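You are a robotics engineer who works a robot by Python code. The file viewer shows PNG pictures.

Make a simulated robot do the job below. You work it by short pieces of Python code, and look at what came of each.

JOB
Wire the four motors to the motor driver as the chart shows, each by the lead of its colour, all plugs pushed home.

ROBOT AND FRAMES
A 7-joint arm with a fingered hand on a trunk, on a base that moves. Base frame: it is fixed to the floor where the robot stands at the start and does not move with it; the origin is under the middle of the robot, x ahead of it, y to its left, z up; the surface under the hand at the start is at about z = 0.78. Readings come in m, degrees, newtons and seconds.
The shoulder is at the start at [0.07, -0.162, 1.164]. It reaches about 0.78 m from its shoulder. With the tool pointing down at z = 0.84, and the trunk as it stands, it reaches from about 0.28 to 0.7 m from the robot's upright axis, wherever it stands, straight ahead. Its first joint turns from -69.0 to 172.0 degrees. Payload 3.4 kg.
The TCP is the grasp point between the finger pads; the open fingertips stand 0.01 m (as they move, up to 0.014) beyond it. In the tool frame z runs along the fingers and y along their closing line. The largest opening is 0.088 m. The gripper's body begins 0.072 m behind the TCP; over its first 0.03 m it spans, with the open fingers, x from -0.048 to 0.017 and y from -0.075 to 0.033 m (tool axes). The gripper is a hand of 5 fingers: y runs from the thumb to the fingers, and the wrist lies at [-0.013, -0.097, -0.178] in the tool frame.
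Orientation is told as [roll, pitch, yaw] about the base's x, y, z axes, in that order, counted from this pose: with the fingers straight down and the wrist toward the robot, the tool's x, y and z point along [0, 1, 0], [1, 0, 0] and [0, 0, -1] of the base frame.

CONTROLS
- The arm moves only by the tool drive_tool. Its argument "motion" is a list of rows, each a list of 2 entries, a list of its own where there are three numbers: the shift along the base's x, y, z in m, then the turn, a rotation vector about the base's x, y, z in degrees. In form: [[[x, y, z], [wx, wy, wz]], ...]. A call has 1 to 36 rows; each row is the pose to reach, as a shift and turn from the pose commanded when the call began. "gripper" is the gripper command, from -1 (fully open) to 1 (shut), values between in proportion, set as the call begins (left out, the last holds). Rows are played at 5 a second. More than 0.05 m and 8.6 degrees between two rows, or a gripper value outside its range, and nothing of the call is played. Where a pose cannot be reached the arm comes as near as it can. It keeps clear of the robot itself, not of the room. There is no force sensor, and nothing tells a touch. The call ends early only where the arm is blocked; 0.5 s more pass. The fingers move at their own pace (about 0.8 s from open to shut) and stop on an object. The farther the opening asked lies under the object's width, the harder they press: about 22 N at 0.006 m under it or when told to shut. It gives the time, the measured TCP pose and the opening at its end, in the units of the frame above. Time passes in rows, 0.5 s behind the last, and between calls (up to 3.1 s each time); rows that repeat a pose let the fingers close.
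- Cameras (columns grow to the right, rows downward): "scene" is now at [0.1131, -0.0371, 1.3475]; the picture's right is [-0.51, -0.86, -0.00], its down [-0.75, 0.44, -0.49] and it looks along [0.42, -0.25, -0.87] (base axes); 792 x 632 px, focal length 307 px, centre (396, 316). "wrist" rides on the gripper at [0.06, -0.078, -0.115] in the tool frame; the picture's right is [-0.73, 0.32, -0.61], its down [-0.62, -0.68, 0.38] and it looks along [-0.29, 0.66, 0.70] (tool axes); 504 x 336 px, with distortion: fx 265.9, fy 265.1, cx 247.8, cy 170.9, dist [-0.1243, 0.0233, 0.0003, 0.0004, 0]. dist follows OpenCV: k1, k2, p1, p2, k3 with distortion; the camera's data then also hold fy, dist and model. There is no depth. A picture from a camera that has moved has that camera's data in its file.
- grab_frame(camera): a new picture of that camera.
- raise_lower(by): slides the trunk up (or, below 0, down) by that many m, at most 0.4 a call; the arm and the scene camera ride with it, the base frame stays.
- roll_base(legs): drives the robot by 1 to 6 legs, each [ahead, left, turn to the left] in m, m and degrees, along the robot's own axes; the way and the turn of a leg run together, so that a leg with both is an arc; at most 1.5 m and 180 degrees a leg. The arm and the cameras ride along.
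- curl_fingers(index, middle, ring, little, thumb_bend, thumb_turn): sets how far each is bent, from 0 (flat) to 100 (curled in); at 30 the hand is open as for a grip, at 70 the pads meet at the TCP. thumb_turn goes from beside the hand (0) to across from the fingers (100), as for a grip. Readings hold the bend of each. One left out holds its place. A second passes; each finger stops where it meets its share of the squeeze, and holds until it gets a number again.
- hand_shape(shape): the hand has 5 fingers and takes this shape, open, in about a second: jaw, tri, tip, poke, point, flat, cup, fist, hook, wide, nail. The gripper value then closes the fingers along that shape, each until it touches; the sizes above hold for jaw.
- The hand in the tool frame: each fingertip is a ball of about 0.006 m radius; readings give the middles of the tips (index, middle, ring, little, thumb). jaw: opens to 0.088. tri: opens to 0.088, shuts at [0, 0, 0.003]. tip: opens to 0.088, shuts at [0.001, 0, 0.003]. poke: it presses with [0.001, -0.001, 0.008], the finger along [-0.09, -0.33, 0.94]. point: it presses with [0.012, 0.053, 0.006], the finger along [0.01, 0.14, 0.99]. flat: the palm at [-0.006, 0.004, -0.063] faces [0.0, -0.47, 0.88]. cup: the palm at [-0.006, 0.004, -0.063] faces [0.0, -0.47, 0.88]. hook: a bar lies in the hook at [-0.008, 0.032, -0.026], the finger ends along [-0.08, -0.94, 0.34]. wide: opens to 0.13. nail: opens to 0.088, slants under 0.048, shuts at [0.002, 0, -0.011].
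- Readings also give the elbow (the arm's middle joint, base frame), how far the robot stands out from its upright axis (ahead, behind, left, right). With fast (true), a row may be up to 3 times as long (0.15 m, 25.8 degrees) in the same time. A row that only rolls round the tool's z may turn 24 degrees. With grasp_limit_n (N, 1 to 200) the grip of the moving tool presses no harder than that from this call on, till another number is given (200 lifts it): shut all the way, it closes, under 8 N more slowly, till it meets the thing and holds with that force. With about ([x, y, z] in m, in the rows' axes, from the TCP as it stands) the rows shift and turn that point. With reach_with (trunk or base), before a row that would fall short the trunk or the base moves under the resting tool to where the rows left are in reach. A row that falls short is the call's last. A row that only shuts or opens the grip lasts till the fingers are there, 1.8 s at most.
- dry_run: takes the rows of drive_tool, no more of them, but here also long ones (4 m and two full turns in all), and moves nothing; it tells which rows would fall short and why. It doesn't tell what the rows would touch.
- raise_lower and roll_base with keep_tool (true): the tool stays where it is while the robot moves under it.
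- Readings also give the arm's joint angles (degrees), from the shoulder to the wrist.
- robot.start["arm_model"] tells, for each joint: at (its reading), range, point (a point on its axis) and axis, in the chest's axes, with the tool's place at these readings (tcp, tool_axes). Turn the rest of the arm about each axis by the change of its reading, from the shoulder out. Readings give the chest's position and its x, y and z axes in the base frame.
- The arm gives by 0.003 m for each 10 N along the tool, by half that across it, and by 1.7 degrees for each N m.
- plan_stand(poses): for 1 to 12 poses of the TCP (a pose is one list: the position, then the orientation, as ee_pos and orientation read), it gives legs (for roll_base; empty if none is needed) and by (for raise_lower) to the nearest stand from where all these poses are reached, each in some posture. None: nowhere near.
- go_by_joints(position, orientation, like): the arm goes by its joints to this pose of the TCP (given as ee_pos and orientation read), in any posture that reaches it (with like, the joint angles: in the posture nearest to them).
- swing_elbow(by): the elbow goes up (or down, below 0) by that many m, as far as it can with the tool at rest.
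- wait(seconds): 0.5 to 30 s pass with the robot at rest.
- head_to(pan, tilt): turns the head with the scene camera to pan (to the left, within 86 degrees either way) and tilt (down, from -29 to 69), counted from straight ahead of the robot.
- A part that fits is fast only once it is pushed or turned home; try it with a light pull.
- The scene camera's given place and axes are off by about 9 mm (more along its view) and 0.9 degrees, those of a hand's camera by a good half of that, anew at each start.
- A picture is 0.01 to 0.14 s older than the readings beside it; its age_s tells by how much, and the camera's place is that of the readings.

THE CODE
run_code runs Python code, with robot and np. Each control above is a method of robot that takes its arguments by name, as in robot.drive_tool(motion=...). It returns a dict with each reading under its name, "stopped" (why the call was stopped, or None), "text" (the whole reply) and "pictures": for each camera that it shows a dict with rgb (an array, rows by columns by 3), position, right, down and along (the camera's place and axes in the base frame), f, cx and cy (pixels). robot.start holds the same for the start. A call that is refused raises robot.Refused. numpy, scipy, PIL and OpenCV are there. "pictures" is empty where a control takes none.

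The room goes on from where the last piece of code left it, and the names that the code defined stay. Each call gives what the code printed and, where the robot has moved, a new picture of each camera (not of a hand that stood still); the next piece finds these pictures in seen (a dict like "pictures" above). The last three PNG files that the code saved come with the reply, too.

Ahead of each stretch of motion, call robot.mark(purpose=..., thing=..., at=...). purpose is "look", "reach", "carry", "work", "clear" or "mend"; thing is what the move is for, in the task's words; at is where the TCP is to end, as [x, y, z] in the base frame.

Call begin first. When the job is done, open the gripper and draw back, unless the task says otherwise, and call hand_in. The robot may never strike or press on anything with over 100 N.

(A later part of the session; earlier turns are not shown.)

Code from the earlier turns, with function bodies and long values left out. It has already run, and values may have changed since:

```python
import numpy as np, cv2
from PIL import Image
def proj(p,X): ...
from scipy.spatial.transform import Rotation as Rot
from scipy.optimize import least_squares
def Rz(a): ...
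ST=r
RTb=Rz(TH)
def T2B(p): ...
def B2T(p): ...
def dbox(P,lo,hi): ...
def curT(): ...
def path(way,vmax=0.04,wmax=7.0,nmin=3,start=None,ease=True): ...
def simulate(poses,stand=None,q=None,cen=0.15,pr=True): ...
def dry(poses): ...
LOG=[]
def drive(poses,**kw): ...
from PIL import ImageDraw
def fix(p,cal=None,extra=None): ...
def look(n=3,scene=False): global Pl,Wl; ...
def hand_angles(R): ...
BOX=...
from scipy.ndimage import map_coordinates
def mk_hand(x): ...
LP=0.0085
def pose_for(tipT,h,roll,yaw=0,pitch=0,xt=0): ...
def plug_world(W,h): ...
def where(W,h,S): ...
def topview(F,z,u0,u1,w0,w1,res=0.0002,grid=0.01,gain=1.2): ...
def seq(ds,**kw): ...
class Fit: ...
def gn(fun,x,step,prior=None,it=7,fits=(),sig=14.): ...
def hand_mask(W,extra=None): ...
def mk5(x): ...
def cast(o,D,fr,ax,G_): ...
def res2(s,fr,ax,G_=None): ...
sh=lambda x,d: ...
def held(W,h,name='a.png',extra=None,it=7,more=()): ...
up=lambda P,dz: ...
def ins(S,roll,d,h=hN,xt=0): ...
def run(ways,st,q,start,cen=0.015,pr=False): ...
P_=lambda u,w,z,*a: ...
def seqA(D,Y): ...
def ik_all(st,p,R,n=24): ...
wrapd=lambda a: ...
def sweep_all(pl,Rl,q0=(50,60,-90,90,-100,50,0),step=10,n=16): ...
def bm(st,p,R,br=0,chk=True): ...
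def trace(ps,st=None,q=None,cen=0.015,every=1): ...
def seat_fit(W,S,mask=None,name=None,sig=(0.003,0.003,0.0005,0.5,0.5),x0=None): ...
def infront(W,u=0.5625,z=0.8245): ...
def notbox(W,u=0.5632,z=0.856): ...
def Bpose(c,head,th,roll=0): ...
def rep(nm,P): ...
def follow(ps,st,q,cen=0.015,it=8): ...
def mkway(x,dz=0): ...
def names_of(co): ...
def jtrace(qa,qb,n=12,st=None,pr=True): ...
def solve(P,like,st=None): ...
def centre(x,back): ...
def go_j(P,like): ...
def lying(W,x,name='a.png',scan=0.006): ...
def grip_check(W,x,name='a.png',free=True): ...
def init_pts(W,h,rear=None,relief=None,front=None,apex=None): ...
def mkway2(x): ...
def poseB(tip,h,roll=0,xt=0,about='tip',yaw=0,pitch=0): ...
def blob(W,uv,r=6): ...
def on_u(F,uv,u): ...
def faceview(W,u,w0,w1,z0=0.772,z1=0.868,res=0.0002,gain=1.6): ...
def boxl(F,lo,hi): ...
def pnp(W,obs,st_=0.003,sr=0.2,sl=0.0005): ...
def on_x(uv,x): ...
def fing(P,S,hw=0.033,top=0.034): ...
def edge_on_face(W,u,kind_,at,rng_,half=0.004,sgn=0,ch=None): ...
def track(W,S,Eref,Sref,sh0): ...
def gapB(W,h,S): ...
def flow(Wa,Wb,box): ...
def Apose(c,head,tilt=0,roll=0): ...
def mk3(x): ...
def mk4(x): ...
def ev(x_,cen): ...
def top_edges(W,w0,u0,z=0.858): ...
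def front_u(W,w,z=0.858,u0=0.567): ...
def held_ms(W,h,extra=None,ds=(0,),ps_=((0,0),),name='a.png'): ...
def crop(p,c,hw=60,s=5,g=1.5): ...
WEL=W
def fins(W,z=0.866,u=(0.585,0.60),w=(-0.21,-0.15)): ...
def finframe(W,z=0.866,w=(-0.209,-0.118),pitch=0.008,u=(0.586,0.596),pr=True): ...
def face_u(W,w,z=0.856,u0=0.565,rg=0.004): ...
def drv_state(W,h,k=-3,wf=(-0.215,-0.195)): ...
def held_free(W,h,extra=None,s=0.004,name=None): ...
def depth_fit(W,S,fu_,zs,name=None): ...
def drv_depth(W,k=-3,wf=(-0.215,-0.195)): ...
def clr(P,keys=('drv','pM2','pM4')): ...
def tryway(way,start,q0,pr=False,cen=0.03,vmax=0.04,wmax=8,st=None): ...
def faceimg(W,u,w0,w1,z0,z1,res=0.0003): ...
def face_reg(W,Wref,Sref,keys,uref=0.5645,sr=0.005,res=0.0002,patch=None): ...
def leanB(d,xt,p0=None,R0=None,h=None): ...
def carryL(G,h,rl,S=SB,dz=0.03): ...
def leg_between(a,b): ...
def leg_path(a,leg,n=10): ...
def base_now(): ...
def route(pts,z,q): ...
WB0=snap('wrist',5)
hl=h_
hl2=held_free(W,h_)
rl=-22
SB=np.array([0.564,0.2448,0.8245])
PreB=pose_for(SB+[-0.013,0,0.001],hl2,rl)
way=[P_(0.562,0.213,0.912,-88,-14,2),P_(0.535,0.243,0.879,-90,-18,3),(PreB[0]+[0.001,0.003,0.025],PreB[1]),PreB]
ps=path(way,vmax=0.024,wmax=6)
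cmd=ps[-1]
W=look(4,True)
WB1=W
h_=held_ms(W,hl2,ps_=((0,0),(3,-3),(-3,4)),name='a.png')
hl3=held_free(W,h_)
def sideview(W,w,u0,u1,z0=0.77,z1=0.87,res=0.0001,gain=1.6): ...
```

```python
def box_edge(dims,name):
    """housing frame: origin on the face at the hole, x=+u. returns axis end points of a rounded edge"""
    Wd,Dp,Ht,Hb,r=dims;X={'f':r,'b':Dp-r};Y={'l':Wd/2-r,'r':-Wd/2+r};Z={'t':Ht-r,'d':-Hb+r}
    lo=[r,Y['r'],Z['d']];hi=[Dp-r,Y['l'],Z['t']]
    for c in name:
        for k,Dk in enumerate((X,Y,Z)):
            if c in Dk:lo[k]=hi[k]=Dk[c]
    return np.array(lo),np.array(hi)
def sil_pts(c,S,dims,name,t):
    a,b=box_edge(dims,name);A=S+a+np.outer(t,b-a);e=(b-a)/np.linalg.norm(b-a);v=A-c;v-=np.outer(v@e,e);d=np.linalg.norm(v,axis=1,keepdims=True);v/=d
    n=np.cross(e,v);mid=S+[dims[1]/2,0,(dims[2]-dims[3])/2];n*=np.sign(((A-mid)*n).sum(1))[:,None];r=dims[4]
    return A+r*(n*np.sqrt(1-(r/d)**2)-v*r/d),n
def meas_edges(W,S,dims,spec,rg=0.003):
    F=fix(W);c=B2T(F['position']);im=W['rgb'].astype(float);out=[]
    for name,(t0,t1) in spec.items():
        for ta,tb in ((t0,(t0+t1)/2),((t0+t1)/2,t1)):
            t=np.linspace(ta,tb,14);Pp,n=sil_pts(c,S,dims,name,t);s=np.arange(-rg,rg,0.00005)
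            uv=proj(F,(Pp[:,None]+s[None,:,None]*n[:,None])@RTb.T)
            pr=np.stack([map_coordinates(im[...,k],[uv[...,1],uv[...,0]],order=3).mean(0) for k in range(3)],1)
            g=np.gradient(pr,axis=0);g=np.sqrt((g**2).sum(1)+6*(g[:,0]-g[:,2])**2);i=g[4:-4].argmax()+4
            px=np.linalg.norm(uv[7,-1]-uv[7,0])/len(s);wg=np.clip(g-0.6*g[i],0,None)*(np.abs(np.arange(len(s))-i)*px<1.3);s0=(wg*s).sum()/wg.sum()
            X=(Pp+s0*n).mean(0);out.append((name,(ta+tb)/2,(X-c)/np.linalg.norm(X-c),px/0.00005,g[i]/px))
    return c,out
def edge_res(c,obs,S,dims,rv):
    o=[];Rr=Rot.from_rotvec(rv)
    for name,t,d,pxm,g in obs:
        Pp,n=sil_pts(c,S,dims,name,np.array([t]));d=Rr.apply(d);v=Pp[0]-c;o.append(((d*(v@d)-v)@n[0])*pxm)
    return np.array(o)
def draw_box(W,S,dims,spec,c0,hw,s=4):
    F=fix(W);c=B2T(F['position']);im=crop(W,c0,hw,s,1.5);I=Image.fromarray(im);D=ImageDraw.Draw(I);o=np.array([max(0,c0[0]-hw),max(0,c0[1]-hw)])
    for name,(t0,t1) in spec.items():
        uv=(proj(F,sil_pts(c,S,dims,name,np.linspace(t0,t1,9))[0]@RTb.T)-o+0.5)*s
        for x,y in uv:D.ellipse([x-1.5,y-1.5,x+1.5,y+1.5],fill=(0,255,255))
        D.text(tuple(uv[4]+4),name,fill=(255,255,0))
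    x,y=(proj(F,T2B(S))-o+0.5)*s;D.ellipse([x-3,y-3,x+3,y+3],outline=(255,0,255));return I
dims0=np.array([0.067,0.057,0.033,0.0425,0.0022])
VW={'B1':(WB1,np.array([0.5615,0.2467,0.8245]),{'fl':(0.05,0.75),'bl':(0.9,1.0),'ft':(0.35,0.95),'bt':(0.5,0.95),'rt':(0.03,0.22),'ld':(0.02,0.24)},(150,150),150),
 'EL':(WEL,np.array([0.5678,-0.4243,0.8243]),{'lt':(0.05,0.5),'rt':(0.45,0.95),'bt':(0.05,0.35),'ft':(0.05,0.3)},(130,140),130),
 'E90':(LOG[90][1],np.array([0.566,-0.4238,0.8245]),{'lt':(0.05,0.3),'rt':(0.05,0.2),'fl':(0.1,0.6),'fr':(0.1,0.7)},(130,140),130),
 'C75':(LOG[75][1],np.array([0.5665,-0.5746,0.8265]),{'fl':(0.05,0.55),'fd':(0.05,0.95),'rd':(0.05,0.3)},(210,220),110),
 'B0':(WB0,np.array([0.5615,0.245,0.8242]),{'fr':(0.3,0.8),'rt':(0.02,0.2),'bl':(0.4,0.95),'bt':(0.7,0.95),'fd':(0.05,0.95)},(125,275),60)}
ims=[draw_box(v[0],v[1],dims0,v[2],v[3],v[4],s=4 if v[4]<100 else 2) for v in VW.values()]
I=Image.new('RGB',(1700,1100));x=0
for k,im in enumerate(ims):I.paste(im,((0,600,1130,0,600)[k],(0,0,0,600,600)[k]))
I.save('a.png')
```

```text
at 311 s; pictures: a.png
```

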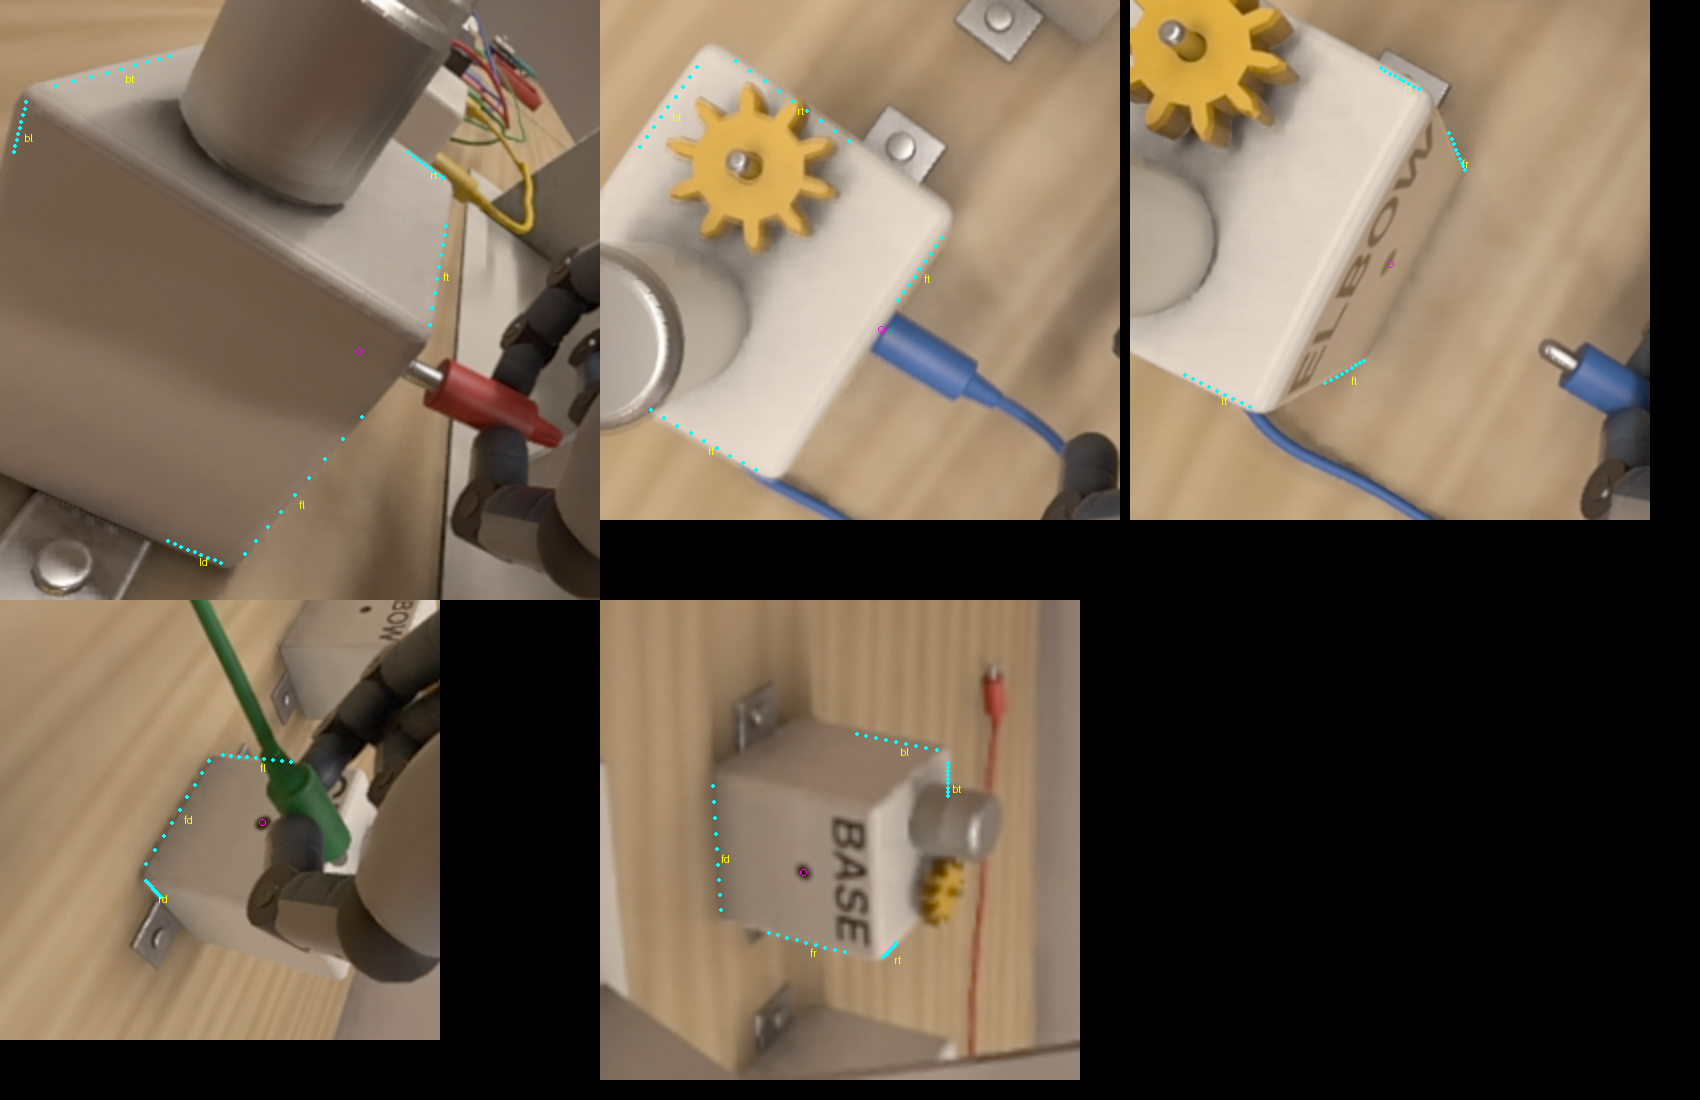

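```python
def hole_ray(W,S,rad=0.0055):
    F=fix(W);g,Wg,Zg,uv=faceimg(W,S[0],S[1]-rad,S[1]+rad,S[2]-rad,S[2]+rad,0.0001)
    for it in range(3):
        if it==0:cw,cz=S[1],S[2]
        m=np.hypot(Wg-cw,Zg-cz)<0.0048;bg=np.percentile(g[m],85);wt=np.clip(bg-g-0.25*(bg-g[m].min()),0,None)*m;cw,cz=(wt*Wg).sum()/wt.sum(),(wt*Zg).sum()/wt.sum()
    c=B2T(F['position']);X=np.array([S[0],cw,cz]);return (X-c)/np.linalg.norm(X-c),X
VW['E90']=(VW['E90'][0],np.array([0.5655,-0.4238,0.826]),*VW['E90'][2:])
dims=dims0.copy();Ss={k:v[1].copy() for k,v in VW.items()};keys=list(VW)
for rep in range(3):
    M={k:meas_edges(VW[k][0],Ss[k],dims,VW[k][2],rg=0.003 if rep==0 else 0.0016) for k in keys}
    HR={k:hole_ray(VW[k][0],Ss[k])[0] for k in ('E90','C75','B0')}
    def resf(x,pr=False):
        d=x[:5];o=[(d-dims0)/[0.003,0.003,0.003,0.003,0.0006]]
        for i,k in enumerate(keys):
            S=x[5+6*i:8+6*i];rv=x[8+6*i:11+6*i];c,obs=M[k];e=edge_res(c,obs,S,d,rv);o+=[e/0.35,rv/0.005,[(S[2]-0.8245)/0.001,(S[0]-VW[k][1][0])/0.002,(S[1]-VW[k][1][1])/0.002]]
            if k in HR:
                dr=Rot.from_rotvec(rv).apply(HR[k]);v=S-c;hh=np.cross(dr,v/np.linalg.norm(v))*266;o.append(hh/0.25)
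            if pr:print(k,S.round(4),np.degrees(rv).round(2),dict(zip([a[0] for a in obs[::2]],e.reshape(-1,2).round(1).tolist())),hh.round(2) if k in HR else '')
        return np.concatenate(o)
    x0=np.r_[dims,np.concatenate([np.r_[Ss[k],0,0,0] for k in keys])]
    o=least_squares(resf,x0,loss='soft_l1',x_scale=0.001);dims=o.x[:5]
    for i,k in enumerate(keys):Ss[k]=o.x[5+6*i:8+6*i]
print((dims*1000).round(1));resf(o.x,True);cov=np.linalg.inv(o.jac.T@o.jac);print((np.sqrt(np.diag(cov))[:8]*1000).round(2))
rvB=o.x[8:11];cB=M['B1'][0];SBf=cB+Rot.from_rotvec(rvB).inv().apply(Ss['B1']-cB);print('hole in picture frame',SBf.round(4));where(WB1,hl3,SBf)
```

```text
[68.6 59.1 32.5 45.4  2.5]
B1 [0.5611 0.247  0.8237] [ 0.71 -0.03  0.04] {'fl': [-0.2, -0.2], 'bl': [-0.2, 1.8], 'ft': [-0.0, 0.9], 'bt': [-0.5, -0.0], 'rt': [0.0, 0.0], 'ld': [-0.1, -0.1]} 
EL [ 0.5678 -0.4241  0.8239] [-0.01 -0.04  0.02] {'lt': [-0.1, 0.1], 'rt': [-0.2, 0.2], 'bt': [0.0, -0.1], 'ft': [-0.2, 0.1]} 
E90 [ 0.5664 -0.4243  0.8246] [-0.23  0.26 -0.15] {'lt': [0.1, 0.0], 'rt': [0.2, 0.0], 'fl': [0.1, -0.3], 'fr': [-0.5, -0.5]} [ 0.15 -0.61 -0.02]
C75 [ 0.5672 -0.5745  0.8258] [-0.21  0.05 -0.06] {'fl': [-0.3, 0.7], 'fd': [0.2, 0.5], 'rd': [-0.1, -0.1]} [-0.    0.33  0.31]
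B0 [0.5608 0.2454 0.8246] [ 0.01  0.05 -0.03] {'fr': [0.1, 0.1], 'rt': [-0.0, 0.0], 'bl': [0.2, 0.2], 'bt': [0.0, 0.0], 'fd': [-0.2, -0.0]} [-0.06 -0.17  0.09]
[0.49 0.42 0.45 0.59 0.57 0.49 0.51 0.61]
hole in picture frame [0.561  0.2462 0.8248]
tip-S mm [-10.5  -2.3   0.1] yaw 3.4 pitch -2.7
at 311 s; pictures: none, as the robot has not moved
```

```python
SB1=np.array([0.5612,0.2464,0.8247]);DIMS=dims.copy()
specB={'fl':(0.05,0.7),'bl':(0.92,1.0),'ft':(0.45,0.95),'bt':(0.6,0.95),'rt':(0.03,0.2),'ld':(0.02,0.24)}
def base_reg(W,S0,name=None):
    S=np.array(S0,float)
    for rep in range(3):
        c,obs=meas_edges(W,S,DIMS,specB,rg=0.003 if rep==0 else 0.0016)
        f=lambda x:np.r_[edge_res(c,obs,x[:3],DIMS,x[3:])/0.35,(x[3:]-rvB*0.6)/0.003,(x[:3]-S0)/0.003]
        o=least_squares(f,np.r_[S,0,0,0],loss='soft_l1',x_scale=0.001);S=c+Rot.from_rotvec(o.x[3:]).inv().apply(o.x[:3]-c)
    print('hole',S.round(4),'res',(o.fun[:12]*0.35).round(1));return S
off=SB1-base_reg(WB1,SB1);print(off*1000)
robot.mark(purpose="work",thing="red lead's plug into the BASE motor",at=list(map(float,T2B(pose_for(SB1+[0.0085,0,0],hl3,rl)[0]))))
ps=[pose_for(SB1+[d/1000,dw/1000,0],hl3,rl,yaw=y,pitch=pt) for d,dw,y,pt in ((-9,-0.5,1.5,-1.2),(-6.5,0.2,0,0),(-4.5,0,0,0),(-3.2,0,0,0))]
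simulate(ps+[pose_for(SB1+[0.012,0,0],hl3,rl)],cen=0.01);t=dry(ps+[pose_for(SB1+[0.014,0,0],hl3,rl)])
if 'every row' in t:
    drive(ps,gripper=1.0,grasp_limit_n=14);cmd=ps[-1]
    W=look(4);WB2=W;print(ST['fingertips'],'short',(cmd[0]-curT()[0])*1000)
    SB2=base_reg(W,SB1)+off
    def beside(W,S):
        F=fix(W);c=B2T(F['position']);a=sil_pts(c,S,DIMS,'fl',np.array([0.3,0.9]))[0];uv=proj(F,a@RTb.T);e=(uv[1]-uv[0])/np.linalg.norm(uv[1]-uv[0]);n=np.array([-e[1],e[0]]);n*=np.sign(n[0])
        return lambda U,V:((U-uv[0,0])*n[0]+(V-uv[0,1])*n[1])>2.0
    h_=held_ms(W,hl3,ps_=((0,0),(3,-3),(-3,4)),extra=beside(W,SB2),name='a.png');hl4=held_free(W,h_,extra=beside(W,SB2));where(W,h_,SB2);where(W,hl4,SB2)
```

```text
hole [0.5611 0.2462 0.8249] res [-0.  -0.   0.   1.8  0.2  1.  -0.4  0.1 -0.3 -0.3 -0.6 -0.6]
[ 0.1096  0.1945 -0.2014]
sim n 5 err 0.0000 marg 8 {'a_chart': 0.037, 'a_table': 0.113, 'a_wall': 0.31, 'a_dev': 0.089, 'a_self': 0.065, 'h_chart': 0.014, 'h_table': 0.03, 'h_wall': 0.269, 'h_dev': 0.007} q [  4.  33. -69.  67. -38. -72. 147.]
dry: every row is in reach
t 312.7 stop None T [0.5266 0.2438 0.8143] ori [7.7, -21.3, -95.5] w 0.0063 q [3.9, 34.8, -71.2, 67.9, -37.2, -73.0, 149.3] elbT [0.387 0.398 1.162] base [0.462, 0.7468, -40.8] chest 1.4311
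tcpT [0.5258 0.242  0.8136] hand [-100.11  -21.39    7.05]
[[0.0032, 0.0072, -0.0094], [-0.0072, -0.0024, -0.0483], [-0.0211, -0.0034, -0.0548], [-0.0309, -0.0049, -0.0592], [0.001, -0.0124, -0.0123]] short [ 0.5529 -0.4871  1.1651]
hole [0.5609 0.2458 0.8242] res [ 0.  -0.1  0.1 -0.3 -0.2  0.2  0.   0.1  0.  -0.1  0.1  0.1]
  175.4 [  2.1  -1.3 -10.7  20.1] [-8.7 -4.8]
  175.4 [  2.   -1.4 -10.8  20.2] [-8.7 -4.8]
  176.6 [  2.1  -1.4 -10.8  20.2] [-9.1 -4. ]
  free [  2.1  -1.2 -10.5  19.9] [-9.  -4.2] sd [0.2 0.4 0.5 0.4] [0.6 0.9] mid [  2.1  -2.6 -10.8] rms 1.82
tip-S mm [-4.8 -1.  -1.1] yaw -3.8 pitch -0.6
tip-S mm [-5.1 -0.9 -1. ] yaw -3.3 pitch -0.2
at 313 s; pictures: scene, wrist, a.png
```

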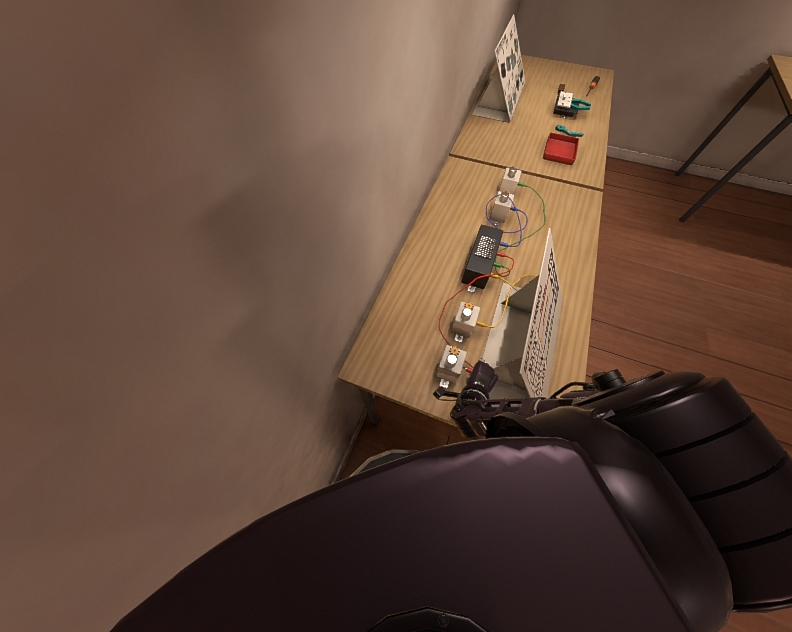

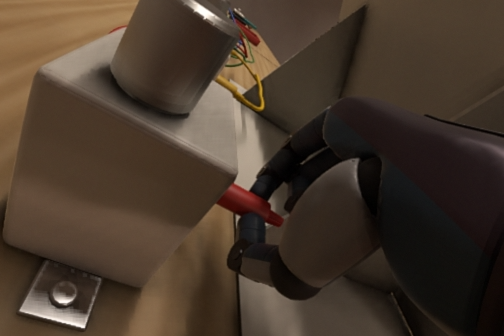

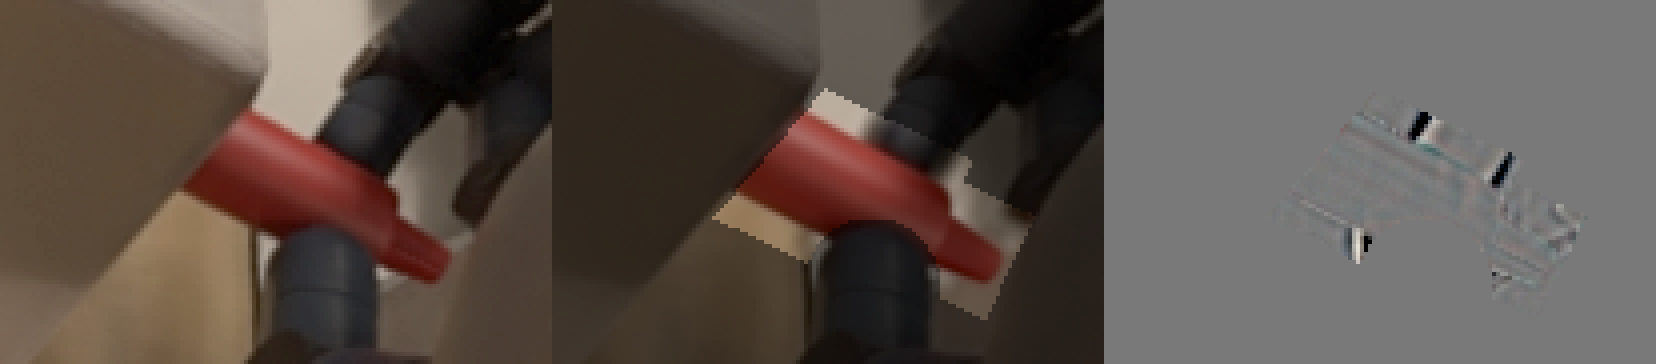

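```python
hm=hl4.copy();hm[4]=-9.8;hm[5]=-4.1
ps=[pose_for(SB2+[d/1000,0,0],hm,rl) for d in (-3.5,-1.5,0.5,2.5,4.2,5.2)]
print((ps[-1][0]-curT()[0])*1000,hand_angles(ps[-1][1]))
drive(ps,gripper=1.0,grasp_limit_n=16);cmd=ps[-1]
W=look(4);WB3=W;print(ST['fingertips'],'short',(cmd[0]-curT()[0])*1000)
def base_state(W,S0,h):
    S=base_reg(W,S0)+off;m=beside(W,S)
    h_=held_ms(W,h,ps_=((0,0),(3,-3),(-3,4)),extra=m,name='a.png');hf=held_free(W,h_,extra=m);where(W,h_,S);where(W,hf,S)
    tip,ax=where(W,h_,S) if False else (None,None);fr=B2T(plug_world(W,h_)[0])
    F=fix(W);hmk=hand_mask(W);f_=Fit(F,W['rgb'],*mk5(np.r_[fr,0,0]),mask=lambda U,V:hmk(U,V)&m(U,V),cell=4,pad=6)
    def pr(x):
        t=x[:3]+LP*B2T(mk5(x)[1]);return np.array([(t[1]-S[1])/0.0003,(t[2]-S[2])/0.0003])
    x,sd,rms=gn(lambda x:f_.res(*mk5(x)),np.r_[fr[0],S[1],S[2],0,0],[3e-4,3e-4,3e-4,1,1],prior=pr,it=9,fits=[f_])
    print('if the pin is in the hole: front-face %.1f yaw %.1f pitch %.1f'%((x[0]-S[0])*1000,x[3],x[4]),'prior',pr(x).round(1),'rms %.2f'%rms)
    return S,h_
SB3,hl5=base_state(W,SB2,hm)
```

```text
[10.516  -0.8385  0.9181] [-97.5704 -21.5055   7.4632]
t 314.3 stop None T [0.5346 0.2435 0.8154] ori [8.4, -21.4, -93.4] w 0.0061 q [-0.5, 33.3, -62.2, 68.1, -44.0, -68.7, 145.4] elbT [0.381 0.414 1.16 ] base [0.4619, 0.7468, -40.8] chest 1.4315
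tcpT [0.5342 0.2423 0.815 ] hand [-97.75 -21.48   7.71]
[[0.0032, 0.0072, -0.0094], [-0.0072, -0.0024, -0.0483], [-0.0211, -0.0034, -0.0548], [-0.0309, -0.0049, -0.0592], [0.001, -0.0124, -0.0123]] short [ 2.0823 -1.1434 -0.4934]
hole [0.5618 0.2463 0.8246] res [ 0.4  0.2  0.  -0.2 -0.3  0.1  0.2  0.3 -0.2 -0.2 -0.1 -0.1]
  149.9 [  2.1  -1.9 -11.5  19.8] [-9.4 -2.7]
  150.3 [  2.1  -1.9 -11.4  19.7] [-9.4 -2.7]
  149.5 [  2.1  -1.9 -11.5  19.8] [-9.4 -2.6]
  free [  2.1  -2.6 -12.6  20.4] [-9.4 -2.1] sd [0.2 0.3 0.5 0.3] [0.5 0.7] mid [  2.1  -2.6 -10.8] rms 2.02
tip-S mm [2.1 1.7 1.7] yaw 0.1 pitch 1.8
tip-S mm [2.8 2.9 2.7] yaw 0.3 pitch 2.3
if the pin is in the hole: front-face -7.8 yaw 0.3 pitch 1.3 prior [0.4 0.7] rms 2.14
at 314 s; pictures: scene, wrist, a.png
```

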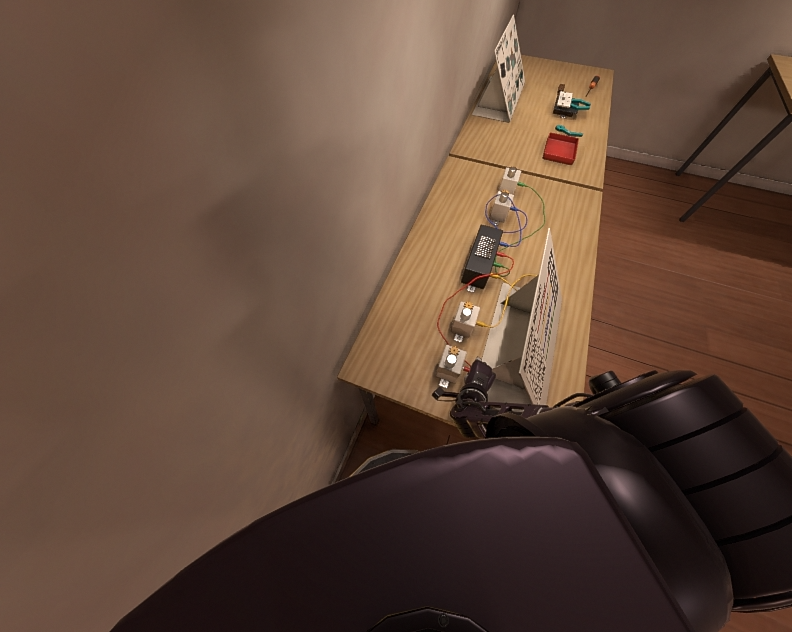

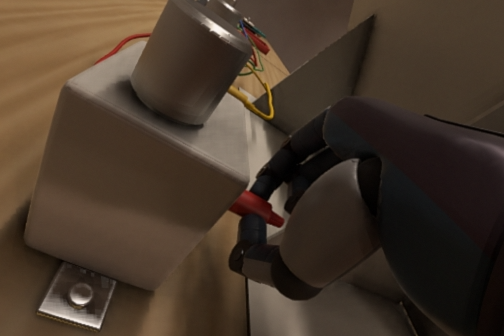

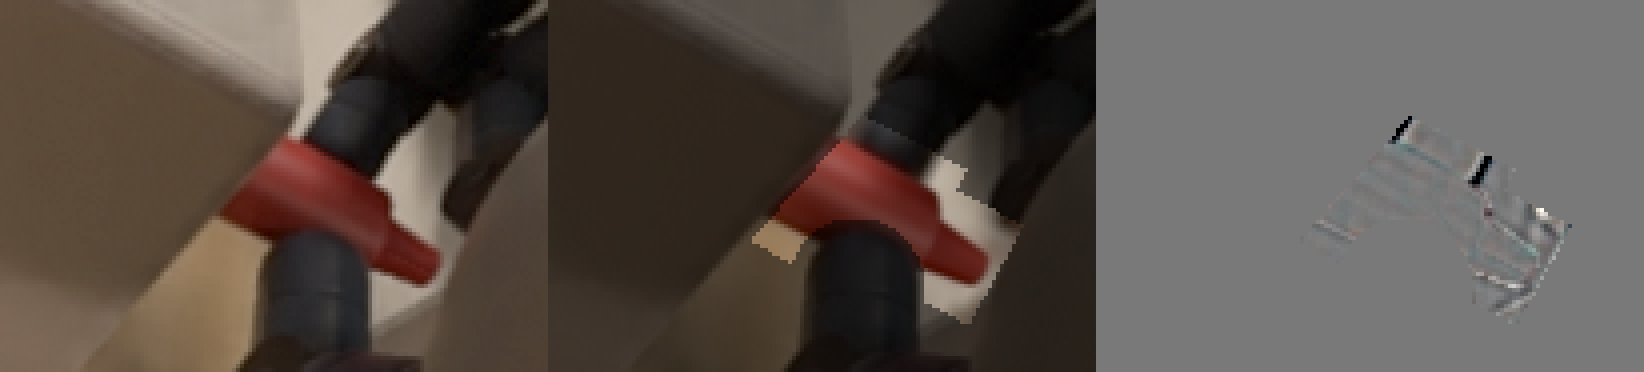

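```python
p0,R0=curT()
seq([(0.8,-1.0,0),(1.8,-1.6,-0.6),(2.8,-0.8,0.6),(3.8,-1.4,0.3),(4.8,-0.4,-0.3),(5.6,-1.0,0)],gripper=1.0,grasp_limit_n=18)
W=look(4);WB4=W;print(ST['fingertips'],'moved',(curT()[0]-p0)*1000)
SB4,hl6=base_state(W,SB3,hl5)
```

```text
t 315.7 stop None T [0.5372 0.2405 0.8159] ori [8.5, -21.5, -93.5] w 0.0054 q [0.0, 32.9, -61.9, 67.9, -43.8, -68.7, 144.8] elbT [0.383 0.413 1.16 ] base [0.462, 0.7468, -40.9] chest 1.4315
tcpT [0.5368 0.239  0.817 ] hand [-97.79 -21.71   7.74]
[[0.0032, 0.0072, -0.0094], [-0.0072, -0.0024, -0.0483], [-0.0211, -0.0034, -0.0548], [-0.0309, -0.0049, -0.0592], [-0.0014, -0.0113, -0.0124]] moved [ 2.5905 -3.3343  2.0243]
hole [0.5608 0.2457 0.8262] res [ 0.2  0.1  0.1 -0.2  3.5 -0.3  0.1  0.2 -0.3 -0.3 -0.2 -0.1]
  121.1 [  0.9  -0.8 -10.4  18.4] [-15.1  -2. ]
  121.8 [  0.9  -0.7 -10.2  18.3] [-14.7  -2.3]
  133.3 [ 0.9 -0.2 -9.8 18.1] [-14.2  -1. ]
  free [ 0.9  0.7 -8.3 17.1] [-13.3  -3.5] sd [0.2 0.4 0.5 0.3] [0.8 0.8] mid [  0.9  -2.  -10.9] rms 2.27
tip-S mm [3.  0.2 0.5] yaw 5.4 pitch 0.1
tip-S mm [ 1.7 -3.1 -1.2] yaw 3.2 pitch -0.5
if the pin is in the hole: front-face -10.2 yaw 8.5 pitch 6.5 prior [ 0.2 -0.2] rms 3.22
at 316 s; pictures: scene, wrist, a.png
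```

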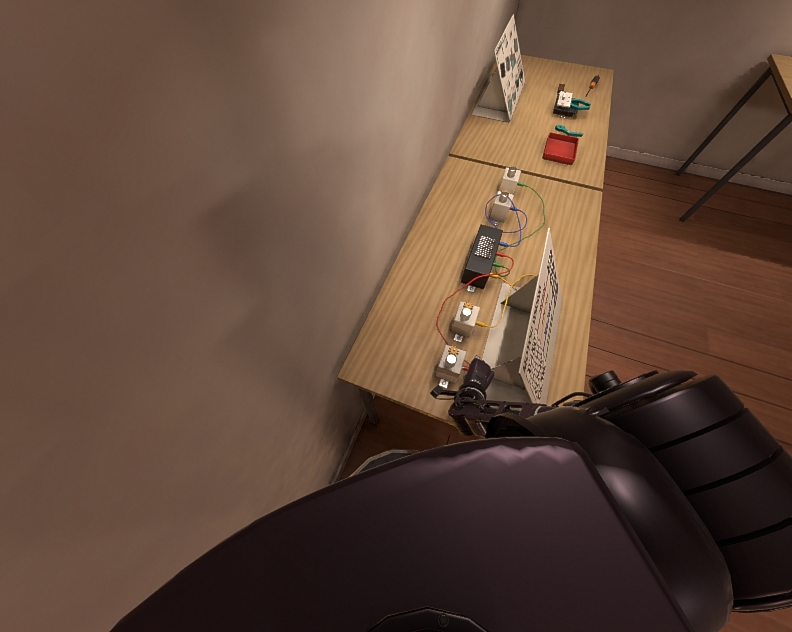

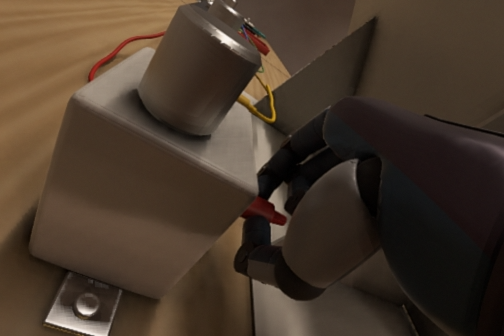

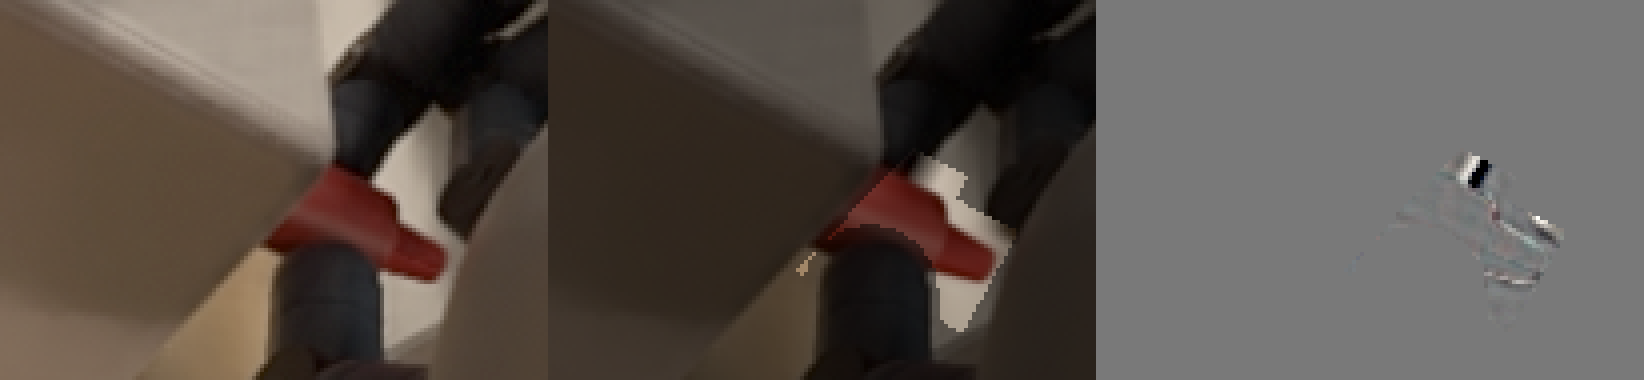

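```python
p0,R0=curT()
seq([(-1.0,1.4,0),(-0.8,2.9,0),(0,2.3,0.3),(0.8,2.7,-0.4),(1.6,2.3,0)])
W=look(4);WB5=W;print(ST['fingertips'],'moved',(curT()[0]-p0)*1000)
specB['ft']=(0.5,0.95)
SB5,hl7=base_state(W,SB3,hl6+[0,0,0,0,4,0])
```

```text
t 317.0 stop None T [0.5385 0.2426 0.817 ] ori [8.4, -21.5, -93.7] w 0.0053 q [-0.2, 32.6, -61.8, 68.1, -43.9, -69.1, 144.6] elbT [0.383 0.415 1.157] base [0.462, 0.7468, -40.8] chest 1.4315
tcpT [0.538  0.2426 0.8165] hand [-97.91 -21.68   7.73]
[[0.0037, 0.0076, -0.0099], [-0.0072, -0.0024, -0.0483], [-0.0211, -0.0034, -0.0548], [-0.0309, -0.0049, -0.0592], [-0.0018, -0.0107, -0.0112]] moved [ 1.1417  3.6287 -0.558 ]
hole [0.5612 0.2472 0.8257] res [ 0.2  0.1  0.1 -0.1  1.7 -0.2  0.1  0.3 -0.4 -0.5 -0.2 -0.1]
  89.3 [ 1.  -0.2 -9.7 18.1] [-11.8  -3. ]
  88.3 [ 1.  -0.2 -9.8 18.1] [-11.7  -3. ]
  89.3 [ 0.9 -0.3 -9.9 18.2] [-11.7  -3. ]
  free [  0.9  -0.5 -10.3  18.5] [-11.4  -2.9] sd [0.2 0.4 0.5 0.4] [0.7 0.8] mid [  1.   -1.5 -10.6] rms 2.13
tip-S mm [ 3.5 -0.1  0.3] yaw 1.8 pitch 0.5
tip-S mm [3.8 0.2 0.8] yaw 1.6 pitch 0.7
if the pin is in the hole: front-face -5.6 yaw 3.2 pitch 1.0 prior [0.4 0.2] rms 2.21
at 317 s; pictures: scene, wrist, a.png
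```

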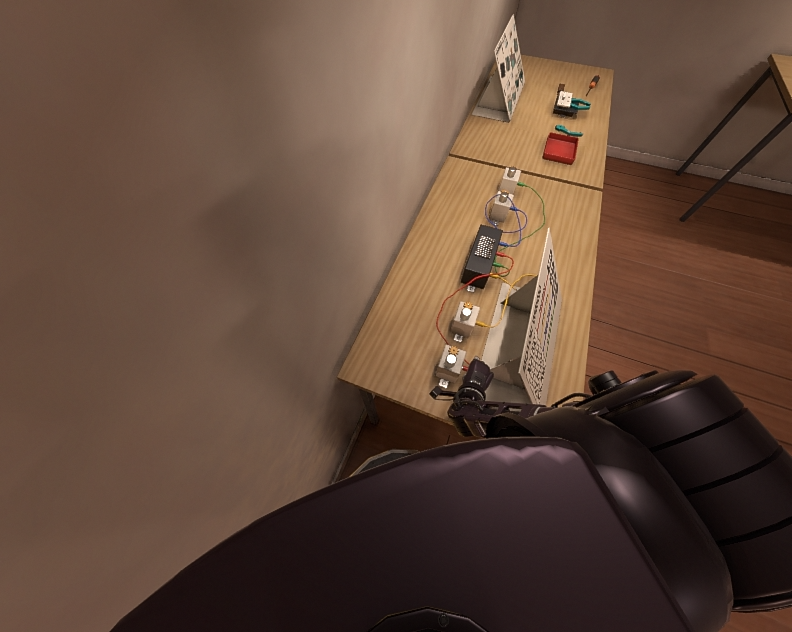

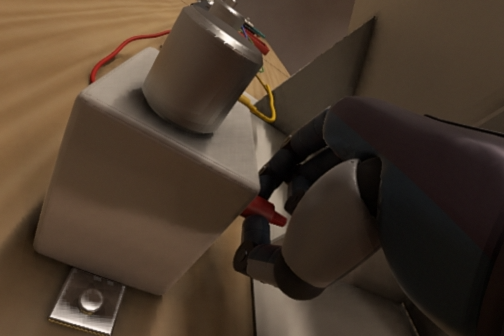

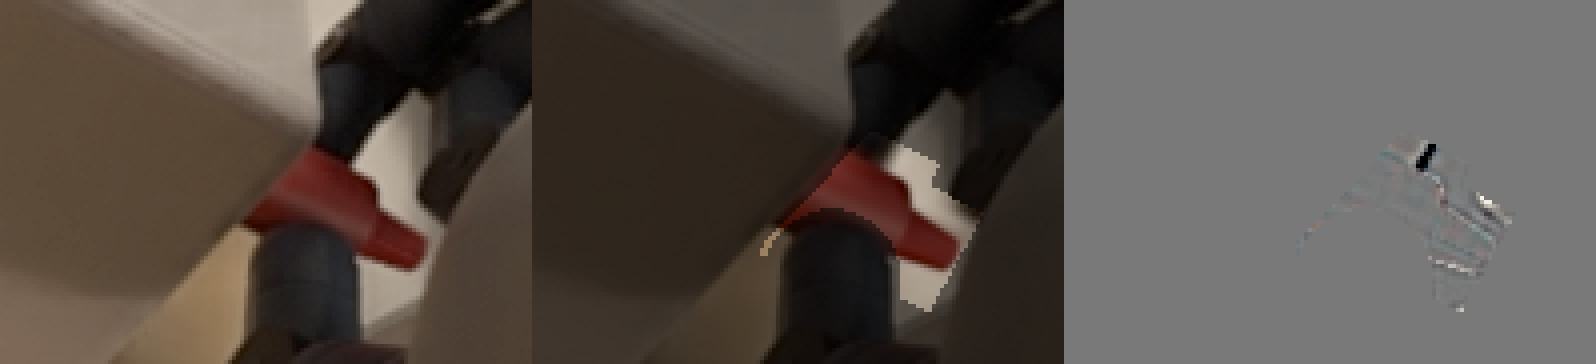

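```python
p0,R0=curT();pin0=p0+R0@hl7[:3]
def yawed(d,th):
    R=R0@Rz(th);return (pin0+np.array(d)/1000-R@hl7[:3],R)
print(hand_angles(yawed((0,0,0),5)[1]))
ps=[yawed(d,th) for d,th in (((0,0.6,0.2),2),((0.8,1.3,0.7),4),((1.8,0.6,0),5),((2.8,1.3,-0.3),5),((3.8,0.8,0.6),5),((4.6,1.0,0.2),5))]
simulate(ps,cen=0.0);t=dry(ps)
```

```text
[-102.6214  -20.9712    9.5508]
sim n 6 err 0.0000 marg 10 {'a_chart': 0.051, 'a_table': 0.115, 'a_wall': 0.307, 'a_dev': 0.091, 'a_self': 0.061, 'h_chart': 0.023, 'h_table': 0.032, 'h_wall': 0.267, 'h_dev': 0.005} q [  0.  31. -60.  68. -42. -71. 146.]
dry: every row is in reach
at 317 s; pictures: scene, wrist
```

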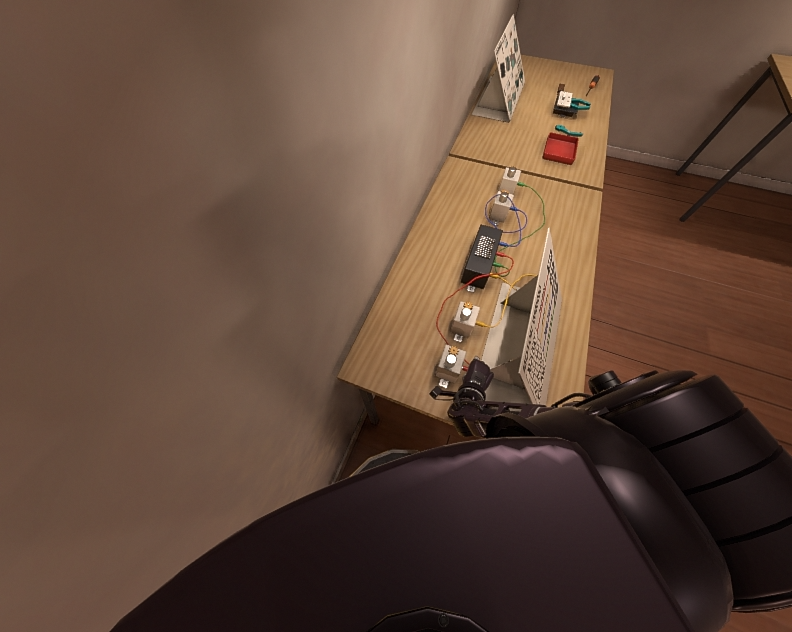

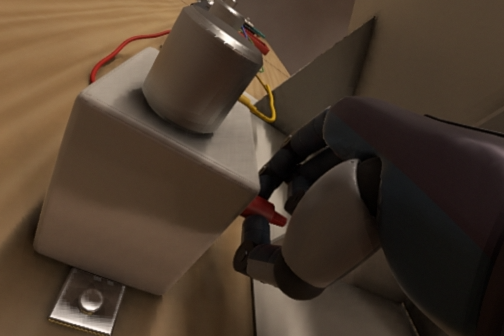

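```python
drive(ps,gripper=1.0,grasp_limit_n=19)
W=look(4);WB6=W;print(ST['fingertips'],'moved',(curT()[0]-p0)*1000)
SB6,hl8=base_state(W,SB5,hl7+[0,0,0,0,-3,0])
```

```text
t 318.6 stop None T [0.542  0.244  0.8155] ori [10.0, -20.6, -98.6] w 0.0053 q [-1.9, 30.0, -55.9, 67.7, -44.3, -68.9, 143.6] elbT [0.387 0.428 1.15 ] base [0.462, 0.7468, -40.8] chest 1.4317
tcpT [0.5421 0.2416 0.8154] hand [-102.22  -20.94    9.28]
[[0.0037, 0.0076, -0.0099], [-0.0072, -0.0024, -0.0483], [-0.0211, -0.0034, -0.0548], [-0.0309, -0.0049, -0.0592], [-0.0018, -0.0107, -0.0112]] moved [ 4.1733 -0.9665 -1.0439]
hole [0.5617 0.2454 0.8252] res [ 0.1  0.1  0.  -0.2 -1.7 -0.4 -0.1  0.1  1.   1.3  0.   0.1]
  82.6 [  1.   -0.6 -10.2  18.3] [-13.6  -3.7]
  83.1 [  1.   -0.7 -10.   18.1] [-13.9  -3.7]
  81.5 [  0.9  -0.9 -10.6  18.7] [-13.7  -3.5]
  free [  1.   -0.7 -10.3  18.4] [-13.2  -3.5] sd [0.2 0.4 0.5 0.4] [0.9 0.7] mid [  1.   -1.5 -10.6] rms 2.39
tip-S mm [7.8 0.4 0.5] yaw -0.7 pitch 1.0
tip-S mm [ 7.6 -0.2  0.4] yaw -1.2 pitch 1.1
if the pin is in the hole: front-face -2.1 yaw 1.2 pitch 1.8 prior [ 0.7 -0.7] rms 2.63
at 319 s; pictures: scene, wrist, a.png
```

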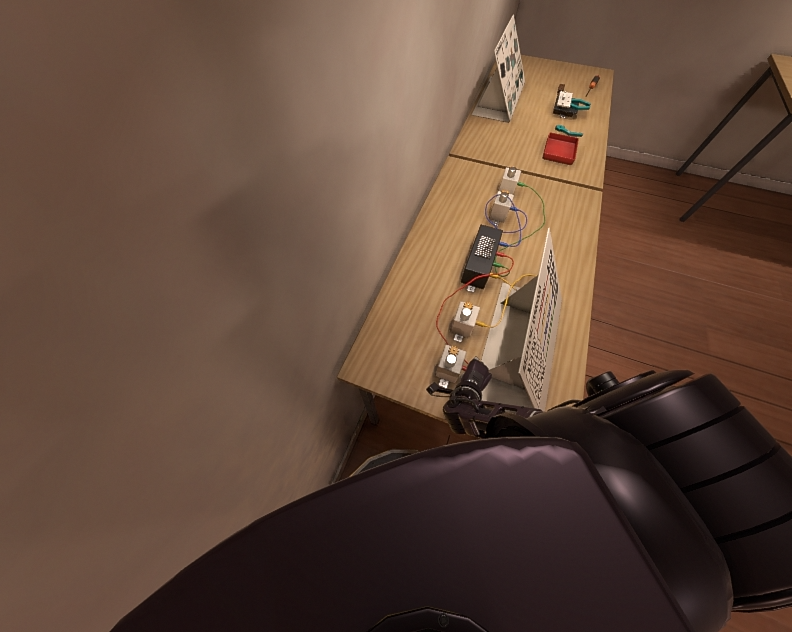

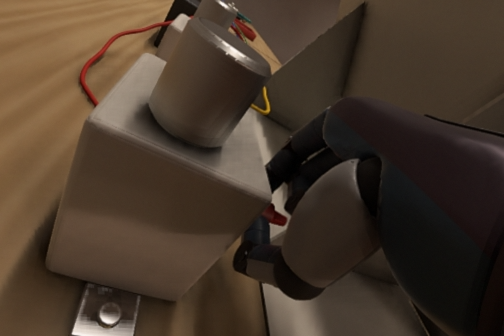

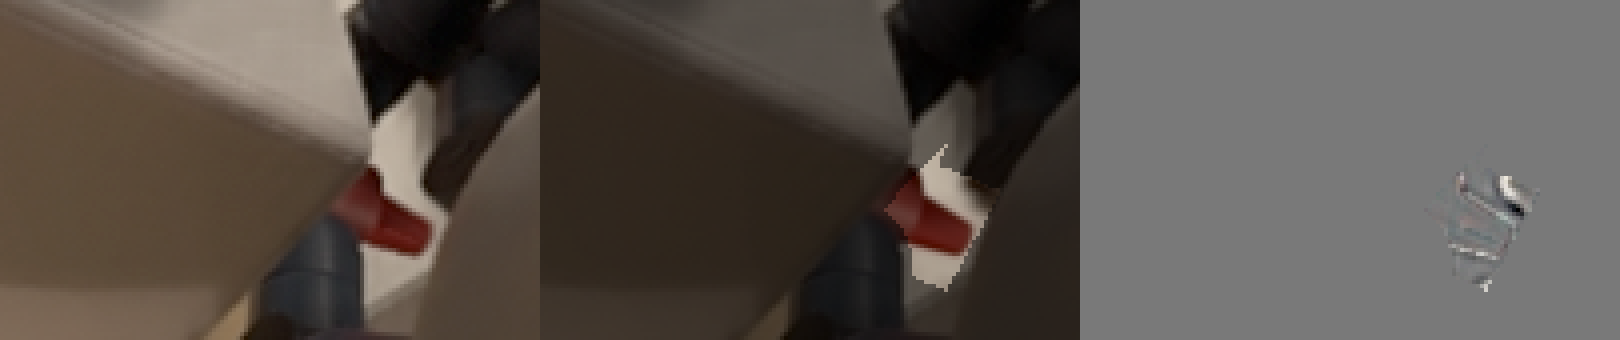

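```python
p0,R0=curT()
seq([(1.0,0.2,0.3),(2.0,-0.3,0),(2.6,0,0.2)])
W=look(4);WB7=W;print(ST['fingertips'],'moved',(curT()[0]-p0)*1000)
SB7,hl9=base_state(W,SB6,hl8)
Image.fromarray(np.hstack([crop(WB6,(260,205),45,8),crop(WB7,(260,205),45,8)])).save('b.png')
```

```text
t 319.3 stop None T [0.5422 0.2441 0.8158] ori [10.0, -20.7, -98.7] w 0.0053 q [-1.8, 29.8, -55.9, 67.5, -44.3, -69.0, 143.5] elbT [0.387 0.427 1.151] base [0.462, 0.7468, -40.9] chest 1.4327
tcpT [0.5424 0.2421 0.8154] hand [-102.37  -20.99    9.28]
[[0.0037, 0.0076, -0.0099], [-0.0072, -0.0024, -0.0483], [-0.0211, -0.0034, -0.0548], [-0.0309, -0.0049, -0.0592], [-0.0023, -0.0107, -0.0116]] moved [ 0.2685  0.4376 -0.001 ]
hole [0.5612 0.2463 0.8259] res [-0.4  3.8  0.2  0.1  3.3 -1.4 -0.2 -0.1 -1.6  2.2 -0.1 -0.1]
  85.6 [  0.7  -0.7 -10.   17.7] [-14.9  -3.3]
  84.8 [  0.7  -0.8 -10.1  17.8] [-14.8  -3.3]
  84.4 [  0.7  -1.  -10.4  18. ] [-15.   -3.2]
  free [  0.7  -1.6 -11.8  19.1] [-14.7  -2.3] sd [0.2 0.5 0.7 0.5] [1.1 0.9] mid [  0.7  -1.5 -10.8] rms 2.42
tip-S mm [ 7.8  0.5 -0.5] yaw 0.4 pitch 0.8
tip-S mm [8.9 1.7 1. ] yaw 0.5 pitch 1.7
if the pin is in the hole: front-face -2.2 yaw 2.3 pitch 3.3 prior [ 0.5 -0.4] rms 2.94
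at 319 s; pictures: scene, wrist, a.png, b.png
```

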